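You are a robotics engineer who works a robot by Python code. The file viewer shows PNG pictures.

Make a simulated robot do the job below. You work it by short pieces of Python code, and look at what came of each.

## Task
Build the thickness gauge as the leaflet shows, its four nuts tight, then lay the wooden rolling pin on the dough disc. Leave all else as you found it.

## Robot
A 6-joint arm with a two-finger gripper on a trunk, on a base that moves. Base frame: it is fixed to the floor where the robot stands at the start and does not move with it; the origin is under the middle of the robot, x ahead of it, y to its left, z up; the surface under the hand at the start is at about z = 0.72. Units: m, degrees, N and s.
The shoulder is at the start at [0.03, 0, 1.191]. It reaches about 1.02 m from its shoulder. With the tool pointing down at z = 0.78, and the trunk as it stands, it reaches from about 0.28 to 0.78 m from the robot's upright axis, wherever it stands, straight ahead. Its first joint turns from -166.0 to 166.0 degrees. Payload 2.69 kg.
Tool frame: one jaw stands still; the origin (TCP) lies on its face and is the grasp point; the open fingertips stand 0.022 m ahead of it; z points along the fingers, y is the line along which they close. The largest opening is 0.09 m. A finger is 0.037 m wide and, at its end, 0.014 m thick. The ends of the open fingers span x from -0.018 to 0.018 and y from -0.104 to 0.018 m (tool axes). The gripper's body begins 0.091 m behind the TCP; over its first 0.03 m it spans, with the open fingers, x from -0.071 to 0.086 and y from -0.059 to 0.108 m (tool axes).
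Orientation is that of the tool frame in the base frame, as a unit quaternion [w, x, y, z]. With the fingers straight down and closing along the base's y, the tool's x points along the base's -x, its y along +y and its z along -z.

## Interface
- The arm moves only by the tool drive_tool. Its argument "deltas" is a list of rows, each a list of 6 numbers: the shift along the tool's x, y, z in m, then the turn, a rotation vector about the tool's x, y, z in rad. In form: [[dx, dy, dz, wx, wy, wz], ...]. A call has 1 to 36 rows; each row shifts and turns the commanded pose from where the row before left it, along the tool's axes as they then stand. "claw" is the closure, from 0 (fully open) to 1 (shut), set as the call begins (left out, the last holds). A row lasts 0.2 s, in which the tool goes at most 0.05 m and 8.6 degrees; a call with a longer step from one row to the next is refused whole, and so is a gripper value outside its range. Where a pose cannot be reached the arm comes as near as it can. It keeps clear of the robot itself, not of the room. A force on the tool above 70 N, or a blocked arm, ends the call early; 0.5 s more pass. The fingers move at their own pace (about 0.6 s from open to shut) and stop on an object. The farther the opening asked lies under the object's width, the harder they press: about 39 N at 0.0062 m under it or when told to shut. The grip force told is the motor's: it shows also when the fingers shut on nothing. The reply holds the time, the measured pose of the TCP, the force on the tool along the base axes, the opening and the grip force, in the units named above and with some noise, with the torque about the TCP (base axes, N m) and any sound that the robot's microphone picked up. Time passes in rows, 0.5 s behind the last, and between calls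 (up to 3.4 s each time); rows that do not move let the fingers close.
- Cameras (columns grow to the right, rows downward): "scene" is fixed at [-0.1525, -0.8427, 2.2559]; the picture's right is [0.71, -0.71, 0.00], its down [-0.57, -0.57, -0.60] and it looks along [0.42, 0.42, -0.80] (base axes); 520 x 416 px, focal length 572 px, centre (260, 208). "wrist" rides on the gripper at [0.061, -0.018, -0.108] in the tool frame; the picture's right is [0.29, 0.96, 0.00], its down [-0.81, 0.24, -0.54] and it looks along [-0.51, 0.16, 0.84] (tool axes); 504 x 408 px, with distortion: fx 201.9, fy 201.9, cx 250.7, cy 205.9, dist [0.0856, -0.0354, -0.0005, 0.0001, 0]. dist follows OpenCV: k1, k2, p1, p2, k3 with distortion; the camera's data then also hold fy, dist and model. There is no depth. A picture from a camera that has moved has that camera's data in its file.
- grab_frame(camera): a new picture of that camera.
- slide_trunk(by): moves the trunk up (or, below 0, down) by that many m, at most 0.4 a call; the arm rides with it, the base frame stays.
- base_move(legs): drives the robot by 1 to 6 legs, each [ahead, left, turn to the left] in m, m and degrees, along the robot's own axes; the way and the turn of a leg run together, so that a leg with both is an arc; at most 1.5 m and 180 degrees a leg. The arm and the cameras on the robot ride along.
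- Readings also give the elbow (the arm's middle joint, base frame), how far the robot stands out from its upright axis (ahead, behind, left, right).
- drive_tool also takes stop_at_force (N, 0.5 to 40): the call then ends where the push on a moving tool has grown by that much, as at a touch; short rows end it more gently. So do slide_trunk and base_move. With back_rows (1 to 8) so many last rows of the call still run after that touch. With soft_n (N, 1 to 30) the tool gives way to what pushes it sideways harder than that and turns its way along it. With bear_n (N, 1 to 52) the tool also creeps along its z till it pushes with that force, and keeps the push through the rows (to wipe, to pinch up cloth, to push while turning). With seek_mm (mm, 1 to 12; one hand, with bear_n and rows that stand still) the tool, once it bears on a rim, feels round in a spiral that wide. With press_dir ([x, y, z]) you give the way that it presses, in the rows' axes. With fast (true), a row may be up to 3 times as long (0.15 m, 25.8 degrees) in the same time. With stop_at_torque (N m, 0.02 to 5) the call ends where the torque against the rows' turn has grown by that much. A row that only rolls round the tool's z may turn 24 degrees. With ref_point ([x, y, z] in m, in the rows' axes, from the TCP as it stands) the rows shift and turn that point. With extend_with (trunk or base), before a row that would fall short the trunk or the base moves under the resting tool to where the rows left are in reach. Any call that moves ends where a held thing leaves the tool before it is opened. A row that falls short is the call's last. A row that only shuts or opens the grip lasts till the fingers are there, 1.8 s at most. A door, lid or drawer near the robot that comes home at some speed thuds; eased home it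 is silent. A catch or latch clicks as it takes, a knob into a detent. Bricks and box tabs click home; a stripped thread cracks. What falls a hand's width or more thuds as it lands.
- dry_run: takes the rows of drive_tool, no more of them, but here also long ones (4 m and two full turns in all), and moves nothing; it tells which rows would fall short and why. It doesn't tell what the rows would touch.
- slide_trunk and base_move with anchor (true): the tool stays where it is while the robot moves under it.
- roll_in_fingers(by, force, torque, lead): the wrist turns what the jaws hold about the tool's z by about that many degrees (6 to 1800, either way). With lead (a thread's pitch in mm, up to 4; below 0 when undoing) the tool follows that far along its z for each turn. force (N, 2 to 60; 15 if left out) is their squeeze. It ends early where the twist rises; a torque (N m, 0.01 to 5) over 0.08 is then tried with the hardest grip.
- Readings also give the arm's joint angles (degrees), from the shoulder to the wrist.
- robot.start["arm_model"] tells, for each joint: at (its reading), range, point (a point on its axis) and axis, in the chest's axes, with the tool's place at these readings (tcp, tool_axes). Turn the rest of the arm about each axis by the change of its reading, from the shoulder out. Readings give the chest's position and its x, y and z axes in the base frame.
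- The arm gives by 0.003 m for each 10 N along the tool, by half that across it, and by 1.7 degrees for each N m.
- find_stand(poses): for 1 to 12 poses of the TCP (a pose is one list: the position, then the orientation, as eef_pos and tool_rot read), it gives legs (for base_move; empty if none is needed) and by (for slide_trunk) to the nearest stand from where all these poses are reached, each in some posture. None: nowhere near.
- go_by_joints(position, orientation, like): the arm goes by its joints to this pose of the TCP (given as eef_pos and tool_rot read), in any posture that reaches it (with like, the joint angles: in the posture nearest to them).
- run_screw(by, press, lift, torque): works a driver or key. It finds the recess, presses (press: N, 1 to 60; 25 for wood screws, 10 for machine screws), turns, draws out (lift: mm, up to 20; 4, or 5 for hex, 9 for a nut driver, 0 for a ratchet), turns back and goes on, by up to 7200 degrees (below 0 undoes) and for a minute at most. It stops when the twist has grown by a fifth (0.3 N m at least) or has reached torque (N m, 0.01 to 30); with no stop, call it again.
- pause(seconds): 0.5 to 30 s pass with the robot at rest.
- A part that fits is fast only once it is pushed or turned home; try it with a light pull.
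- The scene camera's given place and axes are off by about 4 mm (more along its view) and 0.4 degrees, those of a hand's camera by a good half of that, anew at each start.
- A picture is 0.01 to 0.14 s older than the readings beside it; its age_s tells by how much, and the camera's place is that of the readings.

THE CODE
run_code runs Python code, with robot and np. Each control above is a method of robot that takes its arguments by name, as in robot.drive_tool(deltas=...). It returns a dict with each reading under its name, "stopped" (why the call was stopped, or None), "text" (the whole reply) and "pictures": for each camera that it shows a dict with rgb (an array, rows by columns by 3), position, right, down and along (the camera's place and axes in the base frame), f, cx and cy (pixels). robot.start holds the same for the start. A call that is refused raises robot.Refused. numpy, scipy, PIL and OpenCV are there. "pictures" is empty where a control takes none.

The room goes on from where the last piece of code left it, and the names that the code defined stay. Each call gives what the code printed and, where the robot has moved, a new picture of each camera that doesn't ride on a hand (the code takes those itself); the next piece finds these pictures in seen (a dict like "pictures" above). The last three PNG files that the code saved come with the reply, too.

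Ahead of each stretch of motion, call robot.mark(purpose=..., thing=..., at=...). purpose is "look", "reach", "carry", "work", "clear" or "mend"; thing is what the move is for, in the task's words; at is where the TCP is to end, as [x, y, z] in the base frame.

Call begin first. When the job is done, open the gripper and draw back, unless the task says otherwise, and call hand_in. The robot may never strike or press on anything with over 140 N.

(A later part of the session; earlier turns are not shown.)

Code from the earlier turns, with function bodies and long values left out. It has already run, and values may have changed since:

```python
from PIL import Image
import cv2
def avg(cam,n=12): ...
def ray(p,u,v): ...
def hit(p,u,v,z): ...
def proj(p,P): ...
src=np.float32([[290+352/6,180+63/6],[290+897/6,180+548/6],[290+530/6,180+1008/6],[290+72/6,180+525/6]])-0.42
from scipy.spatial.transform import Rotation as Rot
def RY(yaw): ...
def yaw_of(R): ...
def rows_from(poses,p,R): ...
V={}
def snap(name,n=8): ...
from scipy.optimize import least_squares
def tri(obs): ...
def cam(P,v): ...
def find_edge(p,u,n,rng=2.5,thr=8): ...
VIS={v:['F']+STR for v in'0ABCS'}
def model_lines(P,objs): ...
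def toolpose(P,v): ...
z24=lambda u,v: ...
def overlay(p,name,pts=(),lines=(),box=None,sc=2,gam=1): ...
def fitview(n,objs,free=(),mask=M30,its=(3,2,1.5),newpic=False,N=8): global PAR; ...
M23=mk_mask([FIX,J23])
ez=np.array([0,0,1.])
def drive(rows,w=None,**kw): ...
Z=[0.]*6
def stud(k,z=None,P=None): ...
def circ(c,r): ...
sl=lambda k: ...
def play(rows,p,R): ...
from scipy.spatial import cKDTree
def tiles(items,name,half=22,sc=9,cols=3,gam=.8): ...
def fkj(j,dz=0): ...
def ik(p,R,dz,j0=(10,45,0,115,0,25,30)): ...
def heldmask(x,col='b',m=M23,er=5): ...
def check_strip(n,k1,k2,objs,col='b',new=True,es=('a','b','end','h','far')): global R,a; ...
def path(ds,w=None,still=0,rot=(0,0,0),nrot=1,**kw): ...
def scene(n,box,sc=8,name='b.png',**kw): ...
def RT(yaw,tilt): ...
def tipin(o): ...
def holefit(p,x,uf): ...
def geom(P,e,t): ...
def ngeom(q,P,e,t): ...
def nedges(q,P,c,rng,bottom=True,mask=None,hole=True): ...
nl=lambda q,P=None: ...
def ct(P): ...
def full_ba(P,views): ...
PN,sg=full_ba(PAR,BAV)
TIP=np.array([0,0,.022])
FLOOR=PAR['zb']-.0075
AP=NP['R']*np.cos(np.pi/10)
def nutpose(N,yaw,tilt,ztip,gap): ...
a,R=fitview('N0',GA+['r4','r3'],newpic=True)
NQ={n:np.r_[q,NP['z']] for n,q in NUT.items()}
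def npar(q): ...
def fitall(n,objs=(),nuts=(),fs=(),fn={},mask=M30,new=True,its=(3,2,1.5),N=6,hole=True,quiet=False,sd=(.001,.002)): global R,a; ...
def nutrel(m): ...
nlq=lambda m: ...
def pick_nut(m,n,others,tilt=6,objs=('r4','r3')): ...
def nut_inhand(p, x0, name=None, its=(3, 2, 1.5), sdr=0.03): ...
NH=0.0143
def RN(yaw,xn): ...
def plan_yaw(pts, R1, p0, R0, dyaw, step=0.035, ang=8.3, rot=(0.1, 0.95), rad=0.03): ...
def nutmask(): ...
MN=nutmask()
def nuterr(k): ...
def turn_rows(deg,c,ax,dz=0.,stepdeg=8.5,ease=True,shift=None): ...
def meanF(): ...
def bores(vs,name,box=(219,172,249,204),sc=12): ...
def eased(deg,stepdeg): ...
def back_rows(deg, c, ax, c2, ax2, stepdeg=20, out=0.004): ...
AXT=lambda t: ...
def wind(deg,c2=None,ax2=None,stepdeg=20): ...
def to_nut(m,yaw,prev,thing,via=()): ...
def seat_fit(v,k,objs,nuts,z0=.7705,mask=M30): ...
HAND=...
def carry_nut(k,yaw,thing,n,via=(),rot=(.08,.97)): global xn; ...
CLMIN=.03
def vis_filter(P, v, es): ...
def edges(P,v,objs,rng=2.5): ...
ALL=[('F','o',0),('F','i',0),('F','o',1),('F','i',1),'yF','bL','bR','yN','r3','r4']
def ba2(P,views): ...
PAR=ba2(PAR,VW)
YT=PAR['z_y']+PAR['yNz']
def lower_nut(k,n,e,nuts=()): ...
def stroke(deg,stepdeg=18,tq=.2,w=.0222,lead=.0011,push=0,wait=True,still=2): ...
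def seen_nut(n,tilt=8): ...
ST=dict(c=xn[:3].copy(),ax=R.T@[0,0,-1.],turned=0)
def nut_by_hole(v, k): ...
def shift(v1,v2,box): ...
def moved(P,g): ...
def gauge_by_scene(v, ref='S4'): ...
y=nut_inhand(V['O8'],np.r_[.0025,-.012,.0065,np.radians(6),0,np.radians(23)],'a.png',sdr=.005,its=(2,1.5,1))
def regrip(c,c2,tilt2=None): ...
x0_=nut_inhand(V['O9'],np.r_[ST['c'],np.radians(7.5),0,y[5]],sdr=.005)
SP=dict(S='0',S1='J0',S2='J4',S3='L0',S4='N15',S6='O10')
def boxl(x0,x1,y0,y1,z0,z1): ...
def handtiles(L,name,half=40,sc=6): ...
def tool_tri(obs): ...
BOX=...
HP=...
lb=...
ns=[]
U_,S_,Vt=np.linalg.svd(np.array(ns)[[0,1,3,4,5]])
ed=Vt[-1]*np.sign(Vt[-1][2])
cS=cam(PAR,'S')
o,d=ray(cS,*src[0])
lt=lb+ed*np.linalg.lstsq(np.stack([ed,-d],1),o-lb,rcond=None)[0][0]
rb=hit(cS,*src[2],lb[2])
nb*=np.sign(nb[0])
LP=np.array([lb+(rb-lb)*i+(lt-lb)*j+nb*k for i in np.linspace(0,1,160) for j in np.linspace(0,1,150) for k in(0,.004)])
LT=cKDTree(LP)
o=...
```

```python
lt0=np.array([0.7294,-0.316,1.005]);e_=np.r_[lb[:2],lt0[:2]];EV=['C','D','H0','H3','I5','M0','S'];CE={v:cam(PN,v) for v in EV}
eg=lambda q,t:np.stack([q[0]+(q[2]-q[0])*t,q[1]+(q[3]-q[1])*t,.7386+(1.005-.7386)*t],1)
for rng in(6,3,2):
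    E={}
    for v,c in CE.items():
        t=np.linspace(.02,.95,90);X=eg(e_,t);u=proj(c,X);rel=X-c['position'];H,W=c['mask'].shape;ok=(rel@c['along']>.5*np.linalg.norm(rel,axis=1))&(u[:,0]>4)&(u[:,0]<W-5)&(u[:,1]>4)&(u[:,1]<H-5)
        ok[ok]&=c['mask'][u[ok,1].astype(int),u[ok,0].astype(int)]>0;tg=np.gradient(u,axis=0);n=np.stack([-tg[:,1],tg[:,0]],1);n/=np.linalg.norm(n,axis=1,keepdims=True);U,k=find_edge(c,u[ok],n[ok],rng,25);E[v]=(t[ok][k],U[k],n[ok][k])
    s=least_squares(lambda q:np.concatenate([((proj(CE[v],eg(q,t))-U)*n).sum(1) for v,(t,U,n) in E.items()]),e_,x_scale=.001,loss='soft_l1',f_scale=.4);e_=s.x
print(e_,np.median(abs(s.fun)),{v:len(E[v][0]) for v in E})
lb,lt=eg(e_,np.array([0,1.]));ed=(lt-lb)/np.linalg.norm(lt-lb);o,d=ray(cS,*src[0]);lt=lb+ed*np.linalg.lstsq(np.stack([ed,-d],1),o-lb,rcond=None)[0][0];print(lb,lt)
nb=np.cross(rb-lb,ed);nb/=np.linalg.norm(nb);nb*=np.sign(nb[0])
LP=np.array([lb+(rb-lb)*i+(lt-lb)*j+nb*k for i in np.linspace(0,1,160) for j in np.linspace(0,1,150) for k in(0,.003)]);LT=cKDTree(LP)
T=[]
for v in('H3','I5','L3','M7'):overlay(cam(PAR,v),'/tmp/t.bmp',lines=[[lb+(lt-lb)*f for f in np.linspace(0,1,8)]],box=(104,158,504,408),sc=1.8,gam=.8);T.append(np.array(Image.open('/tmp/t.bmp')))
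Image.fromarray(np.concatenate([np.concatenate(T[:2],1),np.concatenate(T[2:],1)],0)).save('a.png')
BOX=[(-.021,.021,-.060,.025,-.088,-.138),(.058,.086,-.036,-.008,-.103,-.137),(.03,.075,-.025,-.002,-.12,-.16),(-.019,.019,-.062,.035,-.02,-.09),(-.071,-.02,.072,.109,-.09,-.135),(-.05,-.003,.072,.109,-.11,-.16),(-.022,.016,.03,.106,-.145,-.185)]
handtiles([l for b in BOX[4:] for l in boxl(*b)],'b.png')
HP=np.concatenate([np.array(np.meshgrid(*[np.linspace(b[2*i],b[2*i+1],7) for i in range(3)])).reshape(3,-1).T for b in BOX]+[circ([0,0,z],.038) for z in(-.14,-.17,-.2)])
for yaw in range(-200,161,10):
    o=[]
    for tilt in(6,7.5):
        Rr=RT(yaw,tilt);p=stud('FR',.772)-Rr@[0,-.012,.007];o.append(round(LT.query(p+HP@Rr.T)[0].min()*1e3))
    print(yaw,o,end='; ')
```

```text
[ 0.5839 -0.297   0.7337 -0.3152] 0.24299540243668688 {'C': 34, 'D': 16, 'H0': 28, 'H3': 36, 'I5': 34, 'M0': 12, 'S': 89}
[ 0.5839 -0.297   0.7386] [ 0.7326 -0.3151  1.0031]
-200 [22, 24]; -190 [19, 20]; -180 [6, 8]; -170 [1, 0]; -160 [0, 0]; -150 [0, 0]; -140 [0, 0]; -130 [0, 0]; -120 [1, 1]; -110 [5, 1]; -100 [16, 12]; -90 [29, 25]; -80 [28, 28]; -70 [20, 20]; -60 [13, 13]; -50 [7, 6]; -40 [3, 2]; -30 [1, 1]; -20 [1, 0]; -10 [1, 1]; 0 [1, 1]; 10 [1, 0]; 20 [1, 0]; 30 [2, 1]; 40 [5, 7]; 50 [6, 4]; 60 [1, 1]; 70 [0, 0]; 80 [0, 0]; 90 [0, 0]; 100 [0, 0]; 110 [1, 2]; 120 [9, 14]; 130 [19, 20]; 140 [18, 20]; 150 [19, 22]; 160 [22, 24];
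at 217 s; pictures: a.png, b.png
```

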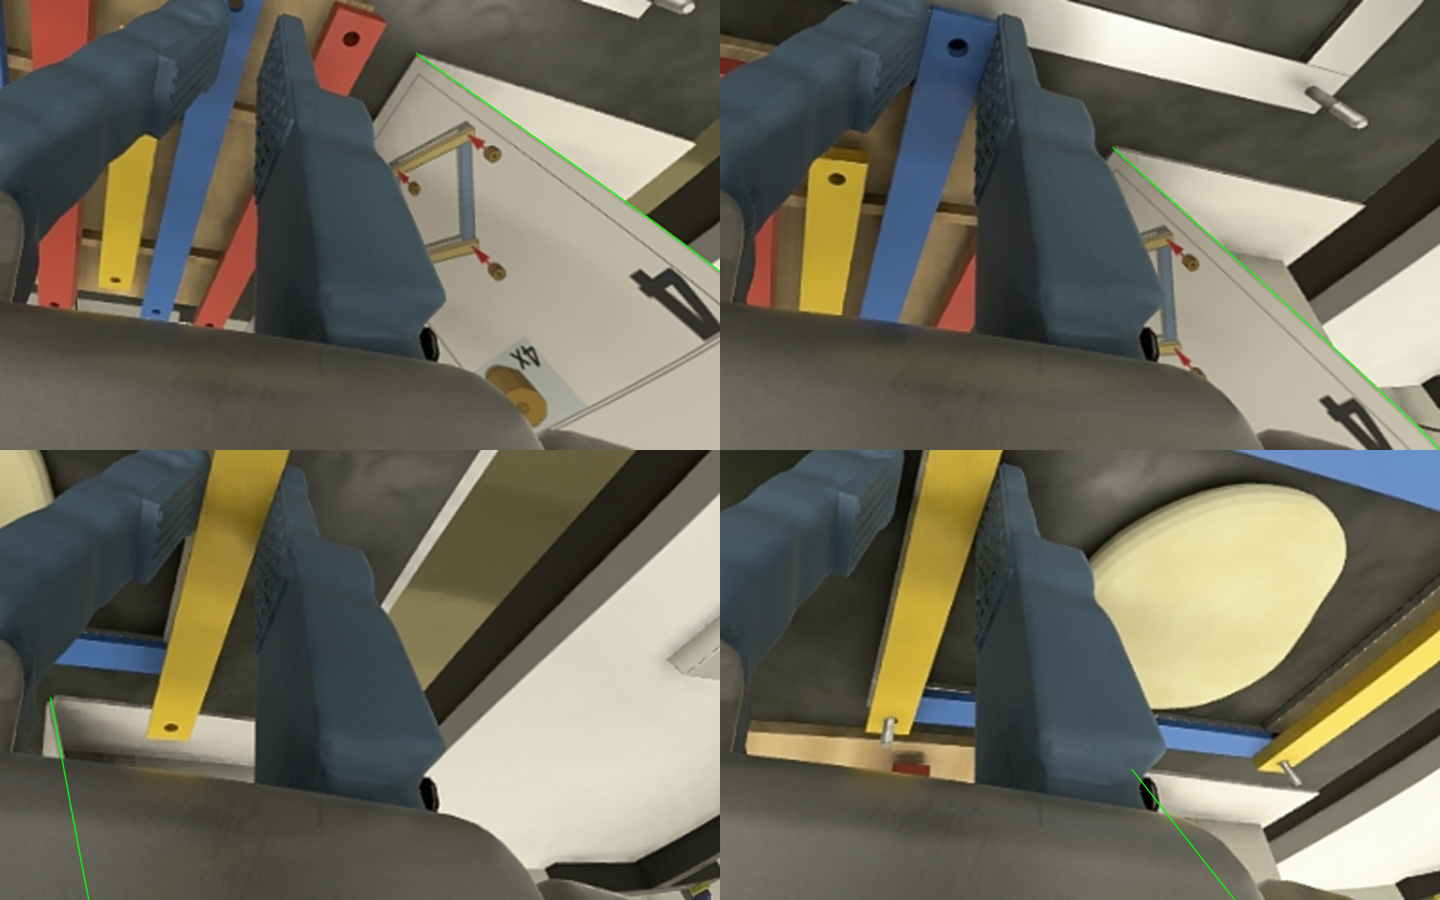

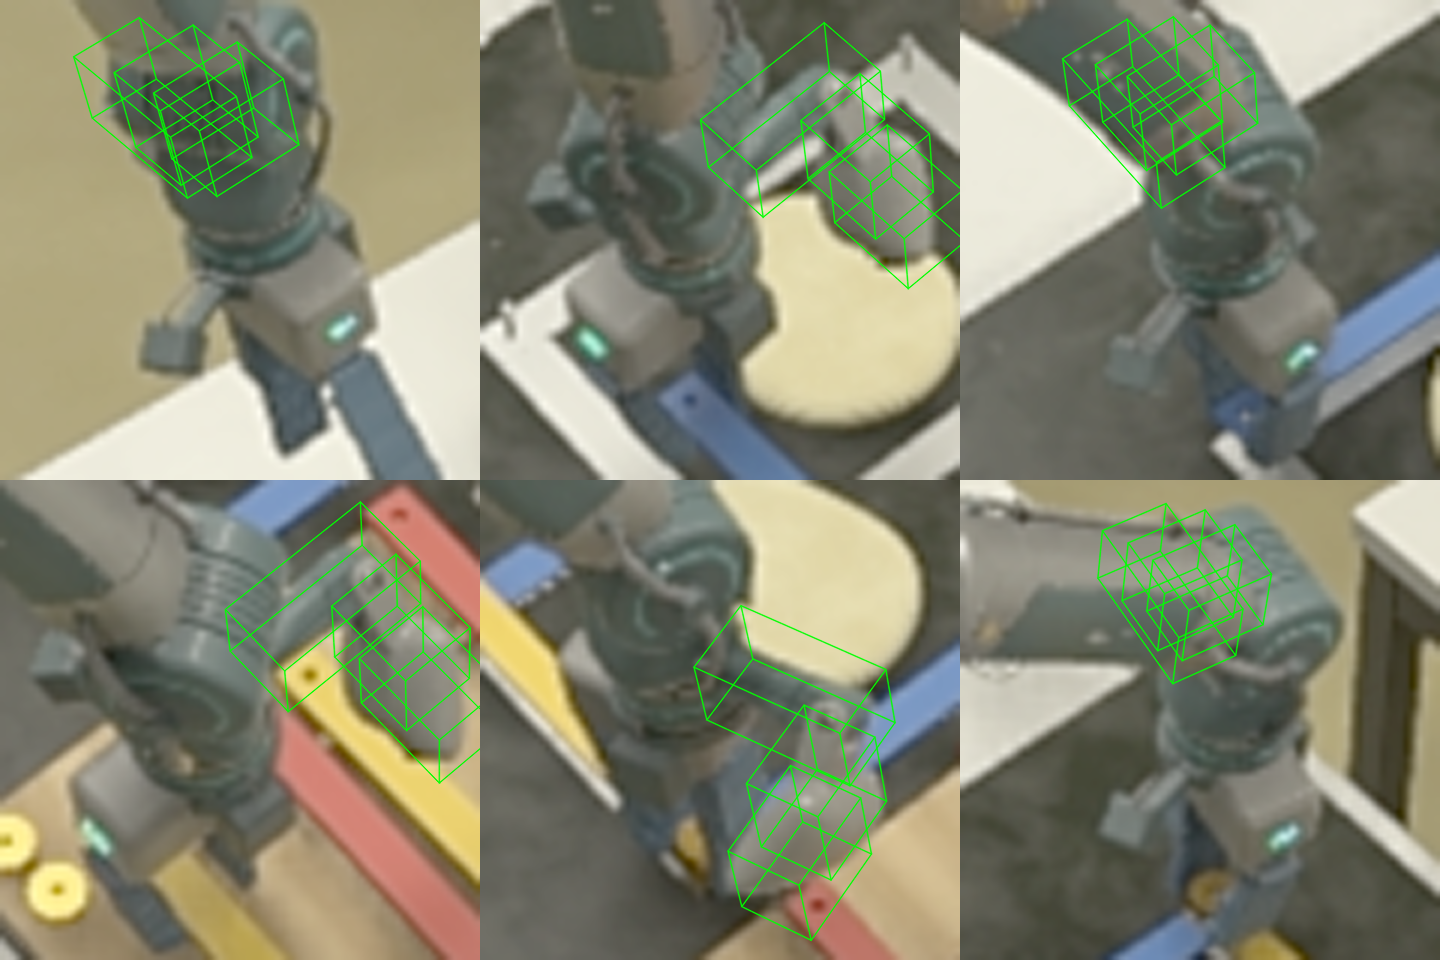

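```python
for tilt in(0,1.5):
    print(tilt,[(yaw,round(LT.query(stud('FR',.772)-RT(yaw,tilt)@[0,-.012,.007]+HP@RT(yaw,tilt).T)[0].min()*1e3)) for yaw in range(-110,61,10)])
to_nut('n3',-89.2,'second nut','third nut',via=[[.48,-.17,.82]])
fitall('P0',['r4','r3'],['n3','n4']);t,an=nutrel('n3')
overlay(cam(PAR,'P0'),'b.png',lines=model_lines(PAR,['r4','r3'])+nlq('n3'),sc=2.4,gam=.7)
```

```text
0 [(-110, 23), (-100, 25), (-90, 27), (-80, 29), (-70, 22), (-60, 16), (-50, 12), (-40, 9), (-30, 8), (-20, 9), (-10, 11), (0, 10), (10, 8), (20, 9), (30, 10), (40, 13), (50, 16), (60, 7)]
1.5 [(-110, 20), (-100, 26), (-90, 28), (-80, 28), (-70, 21), (-60, 15), (-50, 11), (-40, 8), (-30, 6), (-20, 7), (-10, 9), (0, 8), (10, 6), (20, 7), (30, 8), (40, 11), (50, 14), (60, 4)]
17 every row is in reach
t 222.1 pos [0.2842, -0.3993, 0.7872] yaw -89.51 zax [0.1129 0.0033] F [-0.2, 0.9, 0.2] T [0.0, 0.04, -0.02] w 0.0344 0.1 stop None
    ['mean force: [0.0, -0.08, 0.09]', "joints allow a turn about the tool's z of: [150.0, -190.0]"]
P0 440 res 0.14 tool [ 0.2839 -0.3996  0.7876] yaw -89.36 [0.1134 0.0051] minus reading [-0.3 -0.3  0.4]
n3 top in tool (mm) [  0.42 -13.01  26.49] gap 0.12 flat off 0.1 top z 0.7598 tip z 0.7657
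at 222 s; pictures: scene, b.png
```

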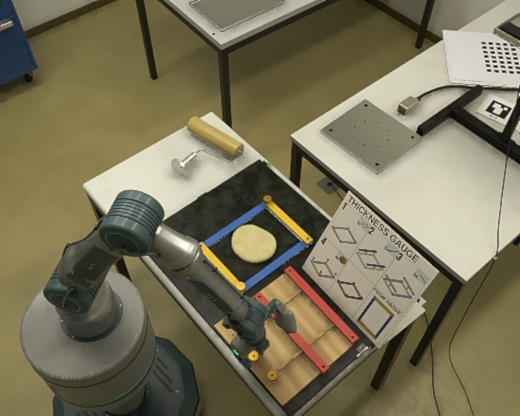

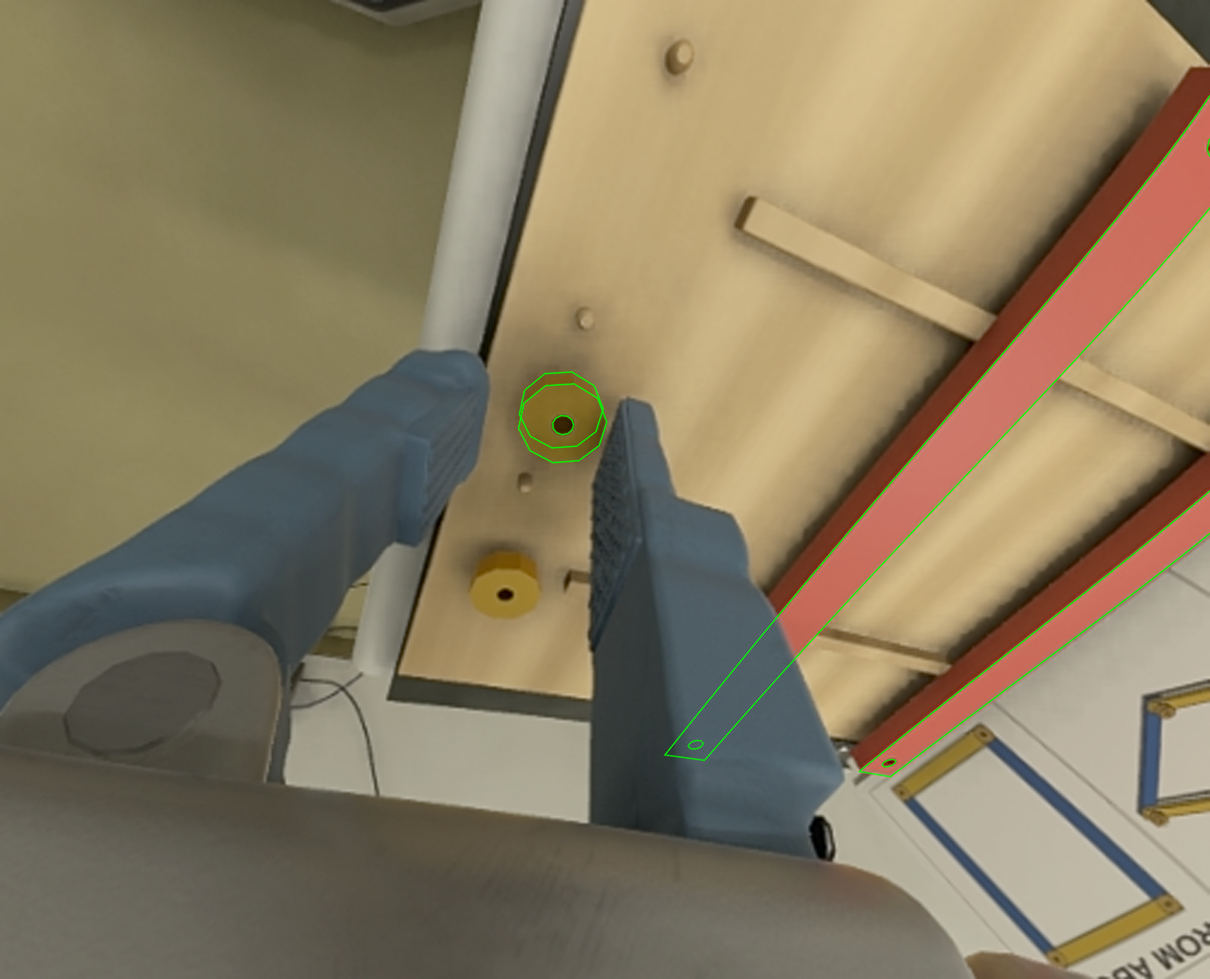

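```python
import inspect
print(AP,NH,TIP,ALL,HP.shape,HAND.shape,CLMIN,[ (k,stud(k,YT)) for k in('NR','FR','NL','FL')])
```

```text
0.012896737268462391 0.0143 [0.    0.    0.022] [('F', 'o', 0), ('F', 'i', 0), ('F', 'o', 1), ('F', 'i', 1), 'yF', 'bL', 'bR', 'yN', 'r3', 'r4'] (2452, 3) (26, 3) 0.03 [('NR', array([ 0.394 , -0.2209,  0.7556])), ('FR', array([ 0.6652, -0.2451,  0.7556])), ('NL', array([ 0.4114, -0.0254,  0.7556])), ('FL', array([ 0.6826, -0.0495,  0.7556]))]
at 222 s; pictures: none, as the robot has not moved
```

```python
def pick_nut(m,n,others,tilt=6,objs=('r4','r3')):
    q=NQ[m];tp,_=nutpose([q[0],q[1],q[3]],yaw_of(R),tilt,FLOOR+.0005,.0011);d=tp-a;eyv=RY(yaw_of(R))[:,1];dl=d*[1,1,0];dv=d*[0,0,1]
    early=dl@eyv>0
    path([dv*f+dl*(min(1,f*4) if early else f)+eyv*g for f,g in((.18,.0005),(.45,.0006),(.7,.0006),(.9,.0004),(1,0))],still=1,stop_at_force=5)
    fitall(n+'a',objs,[m]+others);t,an=nutrel(m);dz=FLOOR+.0004-(a+R@TIP)[2];gap=-t[1]-AP
    if dz<-.004:return False
    if dz<-.0006 or gap>.0012:path([dz*ez-(gap-.0006)*.8*eyv])
    drive([Z,Z],w=2*AP-.0035);return True
robot.mark(purpose='reach',thing='third nut',at=[0.285,-0.3996,0.768])
if pick_nut('n3','P1',['n4']):
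    fitall('P2',('r4','r3'),['n3','n4'],fn={'n3':(0,1,2)},mask=M23); t,an=nutrel('n3'); y=nut_inhand(V['P2'],np.r_[t,np.radians(6),0,np.radians(an)],'a.png')
Image.fromarray(V['P2']['rgb']).resize((1008,816)).save('b.png')
```

```text
t 223.7 pos [0.287, -0.3983, 0.7688] yaw -89.50 zax [0.1115 0.0047] F [1.3, 1.0, 0.7] T [0.0, 0.02, 0.0] w 0.0344 0.0 stop None
    ["joints allow a turn about the tool's z of: [150.0, -190.0]"]
P1a 407 res 0.10 tool [ 0.287  -0.3979  0.7683] yaw -89.43 [0.114  0.0038] minus reading [-0.   0.4 -0.5]
n3 top in tool (mm) [ -1.16 -13.86   6.96] gap 0.97 flat off 0.2 top z 0.7598 tip z 0.7464
t 224.4 pos [0.2871, -0.3984, 0.7683] yaw -89.49 zax [0.1115 0.0075] F [0.0, 0.9, -0.1] T [0.03, 0.06, -0.01] w 0.026 23.0 stop None
    ['mean force: [-0.23, -0.04, 0.76]', "joints allow a turn about the tool's z of: [150.0, -190.0]"]
P2 405 res 0.09 tool [ 0.287  -0.398   0.7678] yaw -89.40 [0.1121 0.0056] minus reading [-0.1  0.4 -0.5]
n3 top in tool (mm) [ -1.16 -12.71   6.65] gap -0.18 flat off -0.1 top z 0.7598 tip z 0.7460
nut in hand [ -0.92 -12.75   6.18] [ 6.8  -0.16 -0.55] res 0.11 39
at 224 s; pictures: scene, a.png, b.png
```

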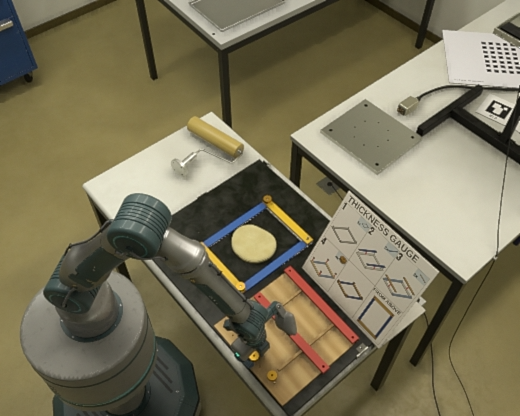

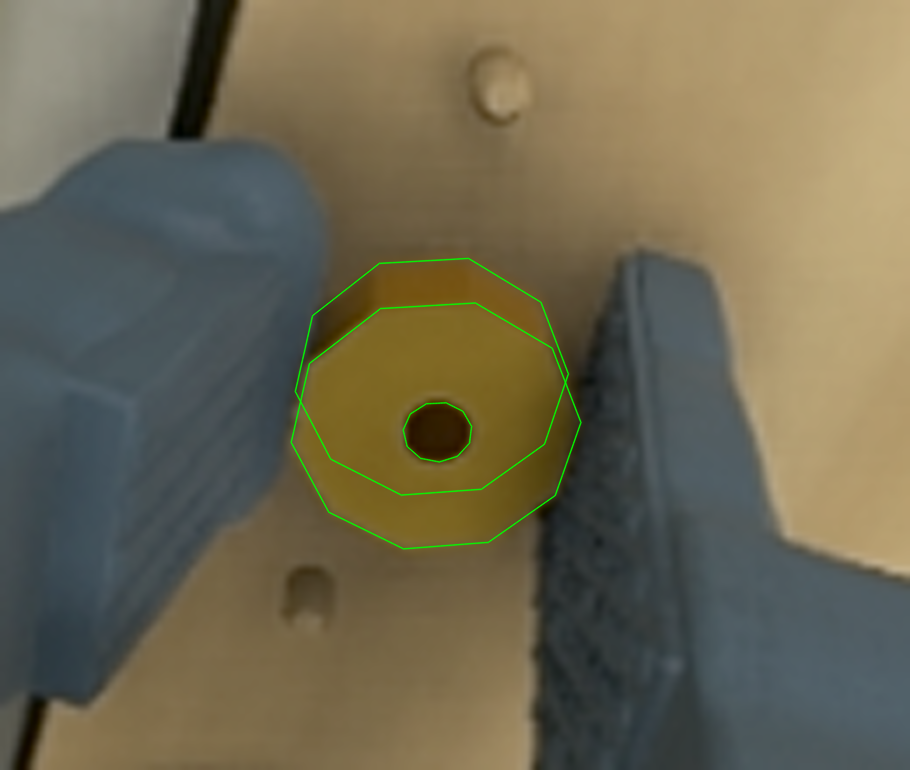

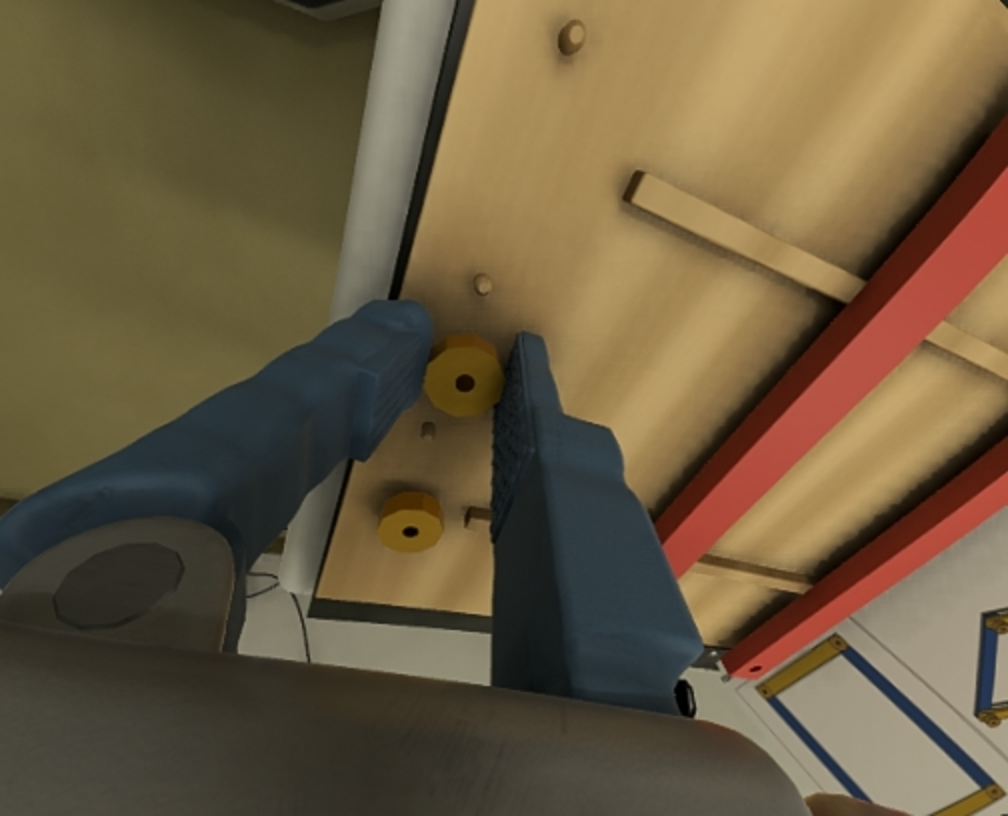

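```python
xn=np.r_[(t+y[:3])/2,np.radians(6),0,y[5]]
print(HP.min(0),HP.max(0))
clr=lambda p,S:LT.query(p+HP@S.T)[0].min()
for yaw in(-105,-100,-90,-80,-70,-62,-57,-50,-40):
    tR=RN(yaw,xn);print(yaw,[round(clr(stud('FR',0.771+h)-tR@xn[:3],tR)*1e3,1) for h in(0,.004,.017,.03,.05)])
yaw=-58
tR=RN(yaw,xn);tp=stud('FR',PAR['zt']+.005+NH)-tR@xn[:3]
for via in([[.48,-.19,.82],[.63,-.2,.815]],[[.45,-.21,.82]],[[.48,-.17,.82]],[[.5,-.19,.82]]):
    rows=plan_yaw([a+[0,0,.045],*via,tp+[0,0,.015],tp],tR,a,R,yaw-yaw_of(R),step=.04,ang=8.55,rot=(.08,.97),rad=.025)
    print(via,len(rows),[int(clr(p,S)*1e3) for p,S in play(rows,a,R)],robot.dry_run(deltas=rows)['text'])
print(tp)
```

```text
[-0.071 -0.062 -0.2  ] [ 0.086  0.109 -0.02 ]
-105 [np.float64(12.0), np.float64(10.1), np.float64(4.7), np.float64(3.1), np.float64(1.3)]
-100 [np.float64(18.0), np.float64(16.3), np.float64(11.5), np.float64(9.0), np.float64(4.6)]
-90 [np.float64(30.8), np.float64(29.4), np.float64(25.3), np.float64(22.3), np.float64(14.8)]
-80 [np.float64(29.1), np.float64(29.2), np.float64(30.3), np.float64(32.7), np.float64(27.3)]
-70 [np.float64(21.4), np.float64(21.6), np.float64(22.1), np.float64(23.9), np.float64(29.2)]
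-62 [np.float64(15.9), np.float64(16.3), np.float64(16.9), np.float64(17.5), np.float64(22.2)]
-57 [np.float64(12.8), np.float64(12.8), np.float64(13.6), np.float64(14.4), np.float64(18.0)]
-50 [np.float64(8.6), np.float64(8.9), np.float64(9.8), np.float64(10.6), np.float64(12.6)]
-40 [np.float64(4.3), np.float64(4.2), np.float64(5.1), np.float64(6.2), np.float64(8.2)]
[[0.48, -0.19, 0.82], [0.63, -0.2, 0.815]] 15 [224, 231, 210, 188, 167, 145, 124, 111, 105, 90, 76, 75, 48, 18, 14] every row is in reach
[[0.45, -0.21, 0.82]] 15 [224, 232, 213, 193, 173, 153, 133, 118, 92, 70, 53, 45, 36, 15, 14] every row is in reach
[[0.48, -0.17, 0.82]] 16 [223, 232, 214, 195, 175, 156, 137, 123, 122, 115, 93, 72, 61, 40, 16, 14] every row is in reach
[[0.5, -0.19, 0.82]] 15 [224, 231, 209, 187, 164, 142, 120, 102, 99, 88, 67, 56, 40, 16, 14] every row is in reach
[ 0.6748 -0.2378  0.7951]
at 224 s; pictures: scene
```

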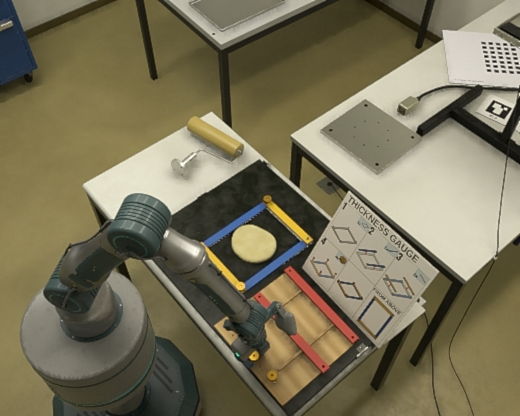

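```python
HAND0=HAND;HAND=HP;CLMIN=.011
carry_nut('FR',-59,'third nut','P3',via=[[.5,-.19,.82]])
fitall('P3',ALL,mask=MN,new=False); e=nuterr('FR')
overlay(cam(PAR,'P3'),'a.png',lines=model_lines(PAR) if False else [],pts=[stud('FR')],sc=2,gam=.8)
scene('S20',(250,130,400,290),6,'b.png');print(clr(a,R))
```

```text
15 0.014792750692583397 every row is in reach
t 228.1 pos [0.6783, -0.2371, 0.7935] yaw -59.04 zax [0.0895 0.0526] F [0.0, -0.1, -1.6] T [0.04, 0.0, -0.05] w 0.026 22.3 stop None
    ['mean force: [0.49, -0.24, -0.64]', "joints allow a turn about the tool's z of: [130.0, -200.0]"]
[21.8, 49.7, 0.0, 73.6, 5.8, 52.9, 33.8]
nut in hand [ -0.61 -12.81   5.53] [5.81 0.13 0.19] res 0.15 48
P3 201 res 0.16 tool [ 0.6769 -0.2364  0.7923] yaw -59.00 [0.0834 0.0495] minus reading [-1.4  0.7 -1.2]
nut mouth - stud tip (mm) [1.9  1.54 2.25] lean [-0.36 -0.25]
0.016631430299721927
at 228 s; pictures: scene, a.png, b.png
```

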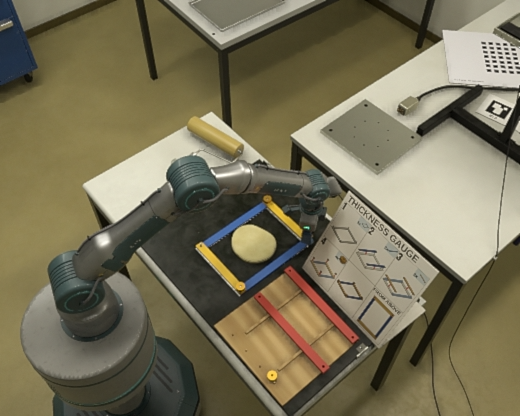

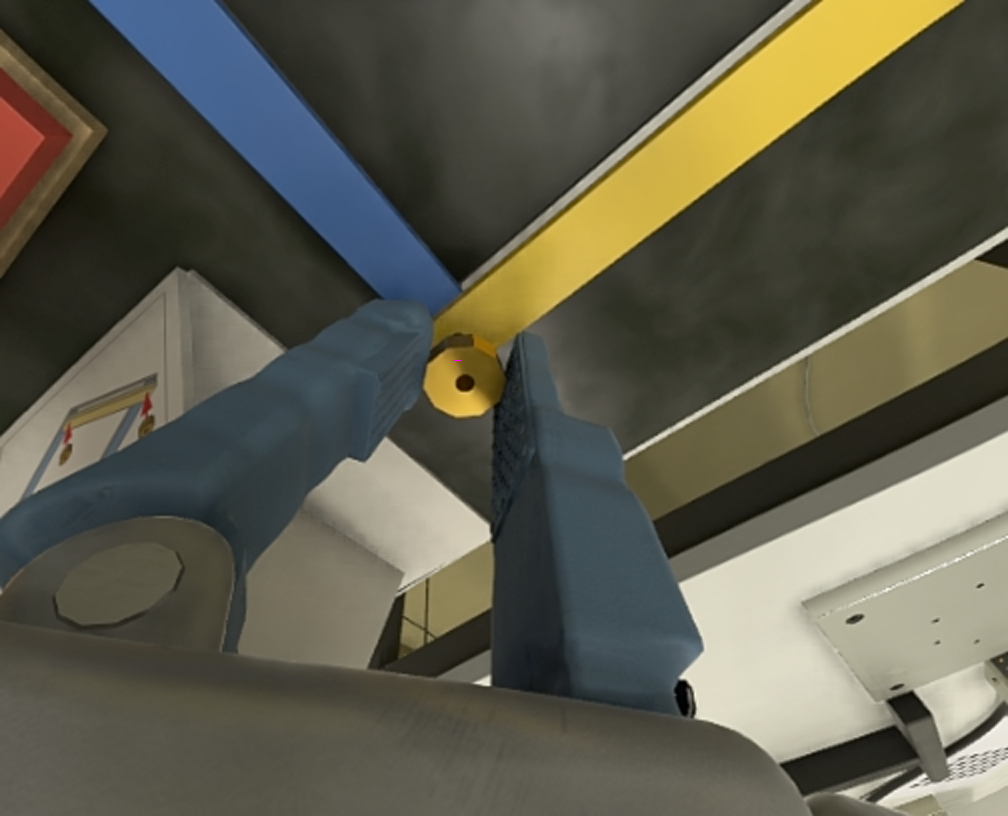

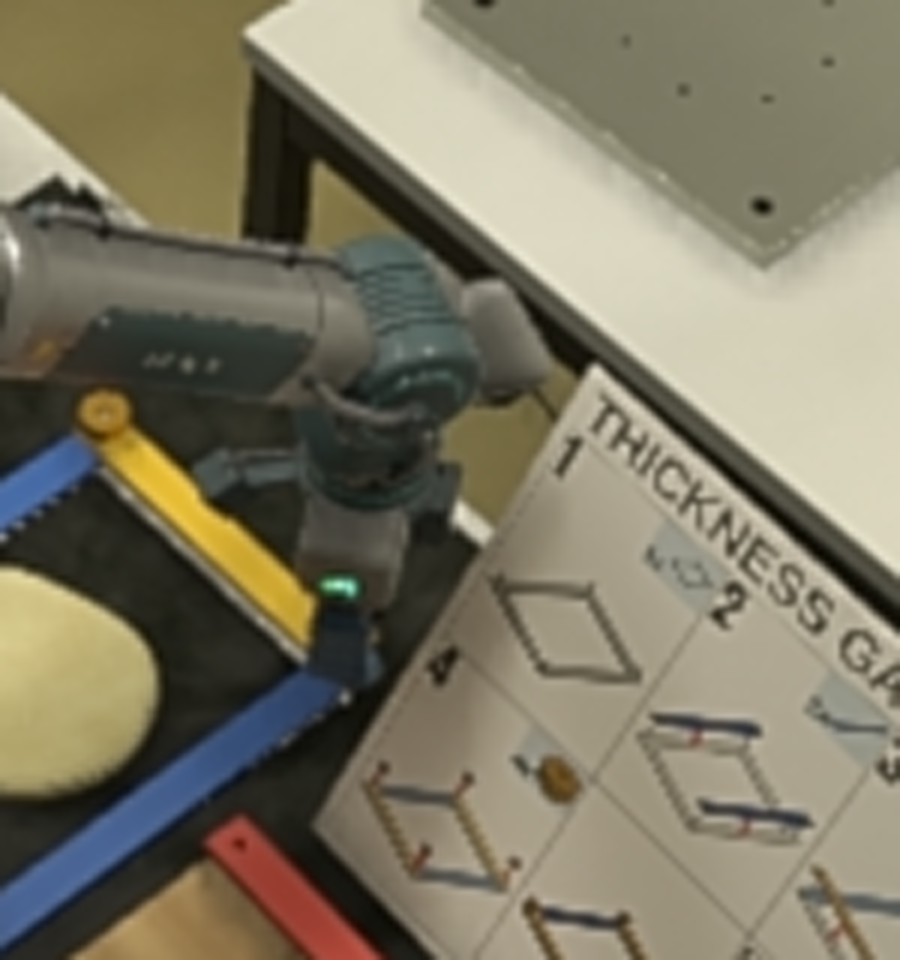

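```python
c=cam(PAR,'S20')
im=cv2.resize(np.ascontiguousarray(c['rgb'][130:290,250:400]),None,fx=6,fy=6,interpolation=cv2.INTER_CUBIC)
for u in (proj(c,a+HP@R.T)-[250,130]+.5)*6-.5: cv2.circle(im,(int(u[0]),int(u[1])),1,(255,0,255),-1)
for u in (proj(c,LT.data[::7])-[250,130]+.5)*6-.5: cv2.circle(im,(int(u[0]),int(u[1])),1,(0,255,0),-1)
Image.fromarray(im).save('a.png')
print(robot.start['arm_model'])
print([k for k in V if k.startswith('S')])
```

```text
{'at': [-31.23, 32.74, 0.0, 126.76, -0.09, 20.43, 31.31], 'range': [[-164.0, 164.0], [-84.0, 118.0], [0.0, 0.0], [2.0, 147.0], [-164.0, 164.0], [-115.0, 115.0], [-172.0, 172.0]], 'point': [[0.0275, -0.0013, -0.1724], [0.027, -0.0015, 0.0007], [0.0831, 0.0325, 0.1033], [0.2423, 0.1291, 0.3212], [0.3101, 0.1702, 0.2231], [0.3869, 0.2167, -0.0152], [0.3871, 0.2168, -0.0852]], 'axis': [[0.0025, 0.0012, -1.0], [-0.5185, 0.8551, -0.0002], [0.0, 0.0, 0.0], [-0.5185, 0.8551, -0.0002], [0.3017, 0.1827, -0.9357], [-0.5198, 0.8543, -0.0008], [0.0038, 0.0014, -1.0]], 'slides': [False, False, False, False, False, False, False], 'tcp': [0.3878, 0.217, -0.2532], 'tool_axes': [[-1.0, -0.0001, -0.0038], [-0.0001, 1.0, 0.0014], [0.0038, 0.0014, -1.0]]}
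['S', 'S1', 'S2', 'S3', 'S4', 'S5', 'S6', 'S20']
at 228 s; pictures: a.png
```

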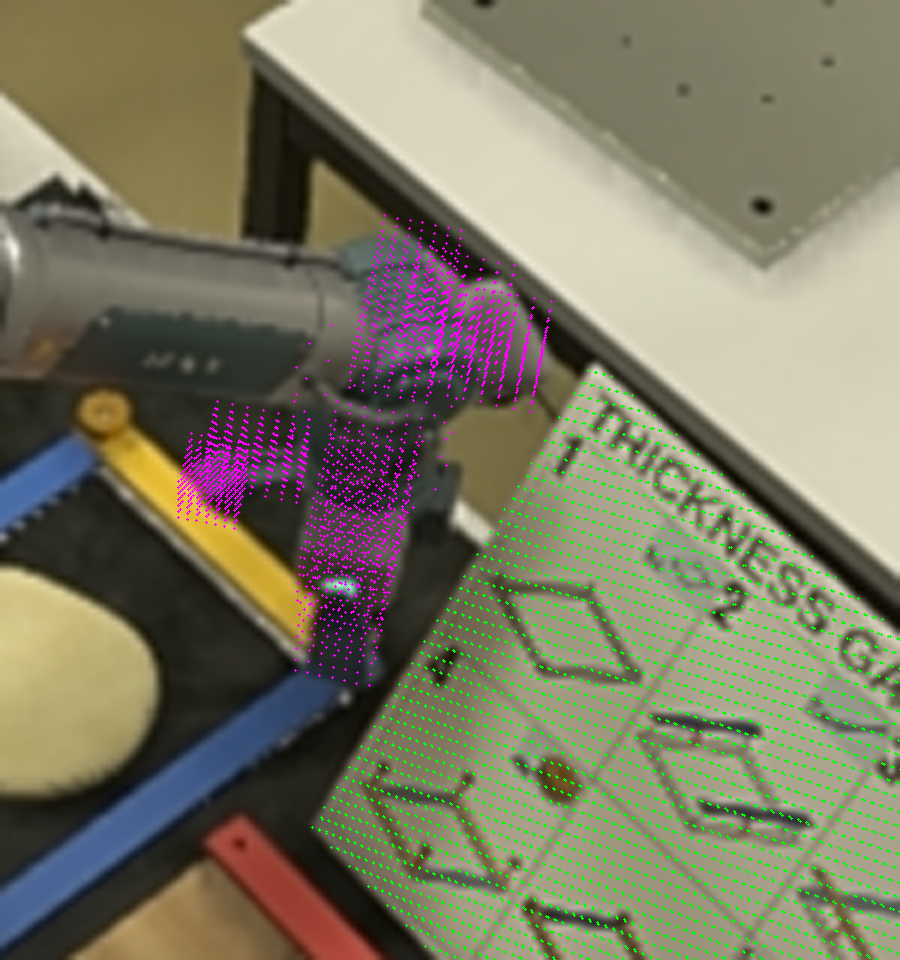

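```python
for px in((435,510),(455,470),(440,550),(458,500)):
    u=(np.array(px)+.5)/6-.5+[250,130];o,d=ray(c,*u);ot=R.T@(o-a);dt=R.T@d
    print(px,[ (ot+dt*(z-ot[2])/dt[2]).round(3).tolist() for z in(-.16,-.14,-.12,-.1,-.08,-.06)])
print([(k,list(V[k].keys())) for k in('S','S1','S6')])
ims=[]
for k in('S','S1','S2','S3','S4','S5','S6','S20'):ims.append(V[k]['rgb'][60:400,130:400])
Image.fromarray(np.vstack([np.hstack(ims[:4]),np.hstack(ims[4:])])).resize((270*4*2,340*2*2),Image.BICUBIC).save('a.png')
```

```text
(435, 510) [[-0.038, -0.038, -0.16], [-0.037, -0.026, -0.14], [-0.036, -0.014, -0.12], [-0.035, -0.002, -0.1], [-0.035, 0.01, -0.08], [-0.034, 0.023, -0.06]]
(455, 470) [[-0.043, -0.014, -0.16], [-0.042, -0.001, -0.14], [-0.041, 0.011, -0.12], [-0.041, 0.023, -0.1], [-0.04, 0.036, -0.08], [-0.039, 0.048, -0.06]]
(440, 550) [[-0.044, -0.059, -0.16], [-0.043, -0.047, -0.14], [-0.043, -0.035, -0.12], [-0.042, -0.023, -0.1], [-0.041, -0.012, -0.08], [-0.041, 0.0, -0.06]]
(458, 500) [[-0.047, -0.03, -0.16], [-0.047, -0.018, -0.14], [-0.046, -0.006, -0.12], [-0.045, 0.007, -0.1], [-0.045, 0.019, -0.08], [-0.044, 0.031, -0.06]]
[('S', ['position', 'right', 'down', 'along', 'f', 'cx', 'cy', 'age_s', 'rgb', 'f32', 'mask']), ('S1', ['position', 'right', 'down', 'along', 'f', 'cx', 'cy', 'age_s', 'rgb', 'f32']), ('S6', ['position', 'right', 'down', 'along', 'f', 'cx', 'cy', 'age_s', 'rgb', 'f32'])]
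at 228 s; pictures: none, as the robot has not moved
```

View /tmp/a.png

```text
The path /tmp/a.png does not exist. Please provide a valid path.
```

```python
import os;print(os.getcwd())
Image.fromarray(np.vstack([np.hstack(ims[:4]),np.hstack(ims[4:])])).resize((int(270*4*1.4),int(340*2*1.4)),Image.BICUBIC).save('c.png')
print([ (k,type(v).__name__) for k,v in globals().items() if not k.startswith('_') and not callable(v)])
```

```text
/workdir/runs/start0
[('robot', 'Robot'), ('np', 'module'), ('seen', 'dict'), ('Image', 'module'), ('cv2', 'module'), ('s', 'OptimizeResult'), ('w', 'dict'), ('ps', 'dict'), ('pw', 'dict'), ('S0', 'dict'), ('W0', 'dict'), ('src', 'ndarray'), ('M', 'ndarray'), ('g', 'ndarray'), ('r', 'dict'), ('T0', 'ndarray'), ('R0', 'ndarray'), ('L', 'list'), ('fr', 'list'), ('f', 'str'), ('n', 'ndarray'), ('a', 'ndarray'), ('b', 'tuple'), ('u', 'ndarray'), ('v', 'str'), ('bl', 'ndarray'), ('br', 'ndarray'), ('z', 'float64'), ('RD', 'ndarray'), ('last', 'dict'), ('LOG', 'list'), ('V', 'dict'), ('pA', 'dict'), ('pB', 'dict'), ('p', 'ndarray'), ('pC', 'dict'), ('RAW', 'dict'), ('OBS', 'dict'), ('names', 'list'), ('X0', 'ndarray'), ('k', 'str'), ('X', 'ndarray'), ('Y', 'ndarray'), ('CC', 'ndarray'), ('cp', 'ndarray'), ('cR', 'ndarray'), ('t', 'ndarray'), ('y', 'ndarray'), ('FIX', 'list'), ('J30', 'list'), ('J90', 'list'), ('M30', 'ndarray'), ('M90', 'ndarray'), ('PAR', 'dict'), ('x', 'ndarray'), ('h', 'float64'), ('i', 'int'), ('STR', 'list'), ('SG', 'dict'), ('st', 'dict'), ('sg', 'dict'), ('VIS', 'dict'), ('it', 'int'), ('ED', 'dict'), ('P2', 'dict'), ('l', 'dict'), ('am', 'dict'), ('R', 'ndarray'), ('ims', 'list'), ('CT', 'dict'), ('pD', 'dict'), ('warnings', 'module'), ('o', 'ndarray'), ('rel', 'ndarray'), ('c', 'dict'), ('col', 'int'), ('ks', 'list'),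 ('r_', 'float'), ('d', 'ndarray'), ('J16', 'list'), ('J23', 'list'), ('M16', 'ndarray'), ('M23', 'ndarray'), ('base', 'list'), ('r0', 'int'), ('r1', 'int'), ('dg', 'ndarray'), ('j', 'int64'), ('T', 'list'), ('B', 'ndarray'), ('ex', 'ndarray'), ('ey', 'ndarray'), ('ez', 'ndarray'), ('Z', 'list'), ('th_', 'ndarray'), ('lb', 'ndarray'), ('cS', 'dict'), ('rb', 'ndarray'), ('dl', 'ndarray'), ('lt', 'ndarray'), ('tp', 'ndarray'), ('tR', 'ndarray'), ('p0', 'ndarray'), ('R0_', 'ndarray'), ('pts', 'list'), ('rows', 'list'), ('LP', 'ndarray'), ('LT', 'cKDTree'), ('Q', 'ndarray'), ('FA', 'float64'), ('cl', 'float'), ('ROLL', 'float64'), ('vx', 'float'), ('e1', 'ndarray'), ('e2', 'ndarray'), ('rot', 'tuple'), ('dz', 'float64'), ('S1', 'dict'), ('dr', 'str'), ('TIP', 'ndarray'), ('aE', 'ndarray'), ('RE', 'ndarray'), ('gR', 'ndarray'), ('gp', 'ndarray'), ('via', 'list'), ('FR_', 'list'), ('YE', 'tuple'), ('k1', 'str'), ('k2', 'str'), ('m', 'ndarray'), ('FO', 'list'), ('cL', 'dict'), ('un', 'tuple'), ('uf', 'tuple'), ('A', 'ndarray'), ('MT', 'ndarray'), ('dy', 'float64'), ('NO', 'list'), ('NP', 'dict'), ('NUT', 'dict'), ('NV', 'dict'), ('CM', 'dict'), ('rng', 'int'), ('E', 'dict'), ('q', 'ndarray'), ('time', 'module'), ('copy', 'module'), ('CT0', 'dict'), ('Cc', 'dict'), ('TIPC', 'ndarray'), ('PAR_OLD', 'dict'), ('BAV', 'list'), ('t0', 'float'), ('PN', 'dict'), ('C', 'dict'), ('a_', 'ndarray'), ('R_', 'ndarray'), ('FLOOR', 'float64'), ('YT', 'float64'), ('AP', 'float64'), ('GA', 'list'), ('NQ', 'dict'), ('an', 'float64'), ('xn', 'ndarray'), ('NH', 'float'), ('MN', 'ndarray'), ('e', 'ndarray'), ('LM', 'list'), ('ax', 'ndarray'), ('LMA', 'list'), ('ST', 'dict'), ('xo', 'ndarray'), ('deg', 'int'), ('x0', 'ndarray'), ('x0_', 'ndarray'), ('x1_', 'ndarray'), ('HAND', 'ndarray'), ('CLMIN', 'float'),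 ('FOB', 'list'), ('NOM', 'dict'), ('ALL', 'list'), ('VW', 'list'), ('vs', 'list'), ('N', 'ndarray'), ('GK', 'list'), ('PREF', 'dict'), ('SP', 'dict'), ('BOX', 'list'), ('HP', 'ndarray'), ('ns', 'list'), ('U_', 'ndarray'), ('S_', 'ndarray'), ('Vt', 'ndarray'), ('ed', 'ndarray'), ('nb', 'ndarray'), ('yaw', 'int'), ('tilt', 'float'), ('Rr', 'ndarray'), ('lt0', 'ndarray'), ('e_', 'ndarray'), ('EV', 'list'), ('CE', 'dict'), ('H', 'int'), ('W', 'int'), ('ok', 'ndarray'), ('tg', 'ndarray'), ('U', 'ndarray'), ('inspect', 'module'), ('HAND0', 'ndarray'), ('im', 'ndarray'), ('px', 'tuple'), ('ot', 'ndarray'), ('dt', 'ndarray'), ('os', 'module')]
at 228 s; pictures: c.png
```

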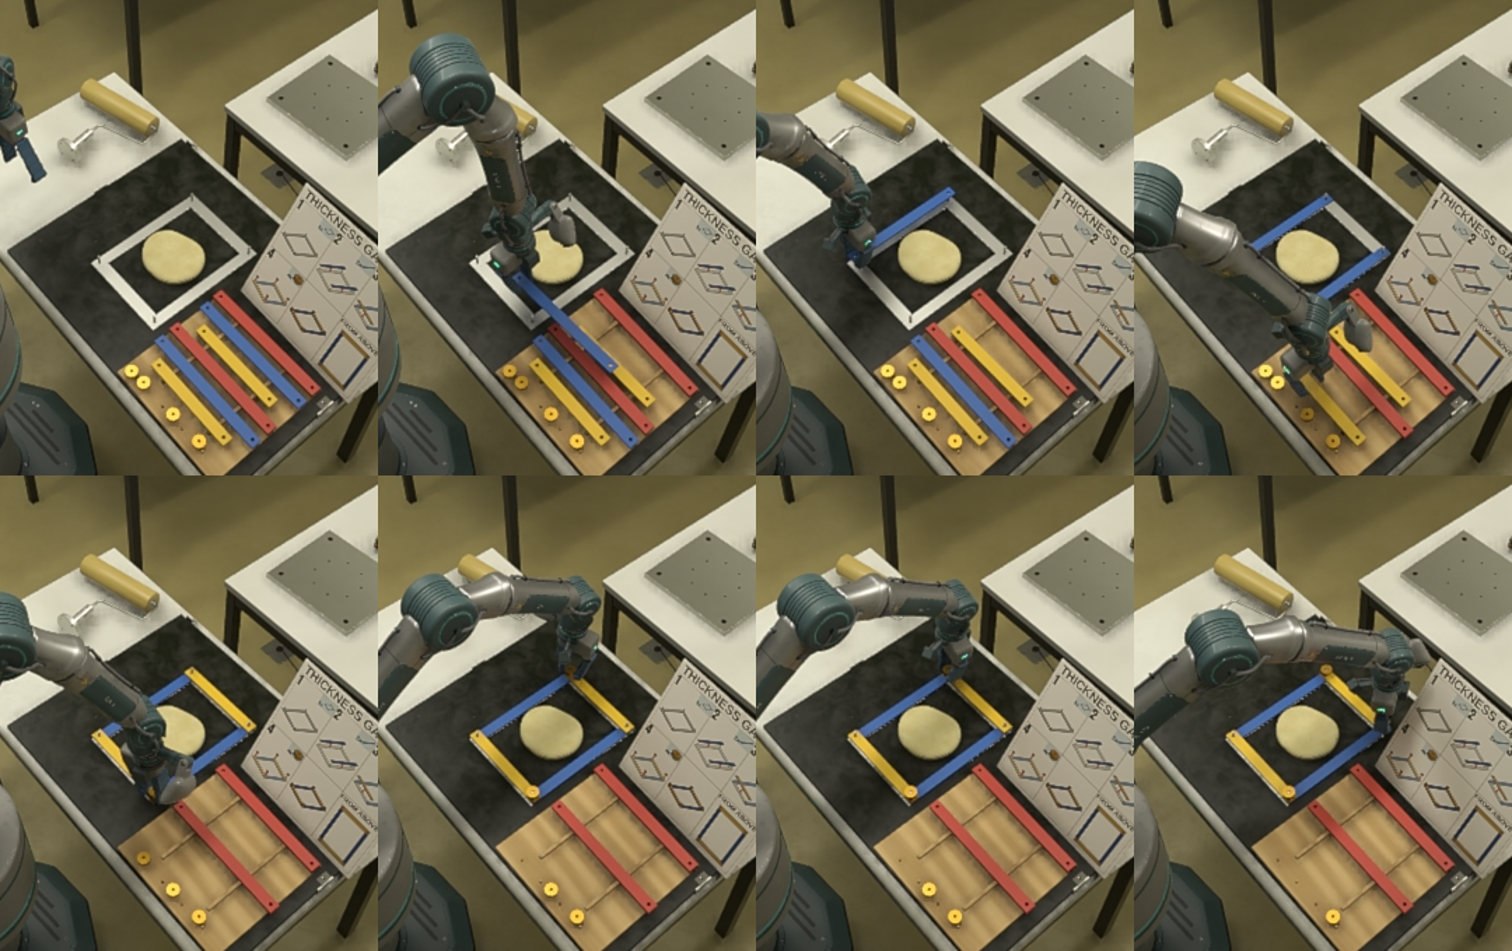

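```python
print(BOX);print({k:(np.round(v[0],3),round(yaw_of(v[1]))) for k,v in SP.items()})
SP['S20']=(a,R)
u=(np.array((438,510))+.5)/6-.5+[250,130];o,d=ray(c,*u);ot=R.T@(o-a);dt=R.T@d
PT=np.array([ot+dt*(z-ot[2])/dt[2] for z in(-.16,-.14,-.12,-.1,-.08,-.06)])
out=[]
for k,(p_,S_) in SP.items():
    cc=cam(PAR,k);u0=proj(cc,p_+S_@[0,.02,-.1])[0].astype(int);box=(u0[0]-45,u0[1]-45,u0[0]+45,u0[1]+45)
    overlay(cc,'t.png',pts=list(p_+PT@S_.T),box=box,sc=6,gam=.7);out.append(np.array(Image.open('t.png')))
while len(out)%3:out.append(out[0]*0)
Image.fromarray(np.vstack([np.hstack(out[i:i+3]) for i in range(0,len(out),3)])).save('c.png');os.remove('t.png')
```

```text
[(-0.021, 0.021, -0.06, 0.025, -0.088, -0.138), (0.058, 0.086, -0.036, -0.008, -0.103, -0.137), (0.03, 0.075, -0.025, -0.002, -0.12, -0.16), (-0.019, 0.019, -0.062, 0.035, -0.02, -0.09), (-0.071, -0.02, 0.072, 0.109, -0.09, -0.135), (-0.05, -0.003, 0.072, 0.109, -0.11, -0.16), (-0.022, 0.016, 0.03, 0.106, -0.145, -0.185)]
Traceback (most recent call last):
  File "code109", line 1, in <module>
    print(BOX);print({k:(np.round(v[0],3),round(yaw_of(v[1]))) for k,v in SP.items()})
                         ~~~~~~~~^^^^^^^^
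numpy._core._exceptions._UFuncNoLoopError: ufunc 'multiply' did not contain a loop with signature matching types (dtype('<U1'), dtype('float64')) -> None
at 228 s; pictures: none, as the robot has not moved
```

```python
print(SP)
SPP={k:toolpose(PAR,v) for k,v in SP.items()};SPP['S20']=(a,R)
u=(np.array((438,510))+.5)/6-.5+[250,130];o,d=ray(c,*u);ot=R.T@(o-a);dt=R.T@d
PT=np.array([ot+dt*(z-ot[2])/dt[2] for z in(-.16,-.14,-.12,-.1,-.08,-.06)])
out=[]
for k,(p_,S_) in SPP.items():
    cc=cam(PAR,k);u0=proj(cc,p_+S_@[0,.02,-.1])[0].astype(int);box=(u0[0]-45,u0[1]-45,u0[0]+45,u0[1]+45)
    overlay(cc,'t.png',pts=list(p_+PT@S_.T),box=box,sc=6,gam=.7);out.append(np.array(Image.open('t.png')));print(k,yaw_of(S_))
while len(out)%3:out.append(out[0]*0)
os.remove('t.png');Image.fromarray(np.vstack([np.hstack(out[i:i+3]) for i in range(0,len(out),3)])).save('c.png')
```

```text
{'S': '0', 'S1': 'J0', 'S2': 'J4', 'S3': 'L0', 'S4': 'N15', 'S6': 'O10'}
S -0.061941757037999576
S1 -92.33395950133314
S2 -5.040329615172201
S3 -94.68365610652366
S4 -167.31447191665302
S6 -14.175430472987747
S20 -58.99991974588462
at 228 s; pictures: c.png
```

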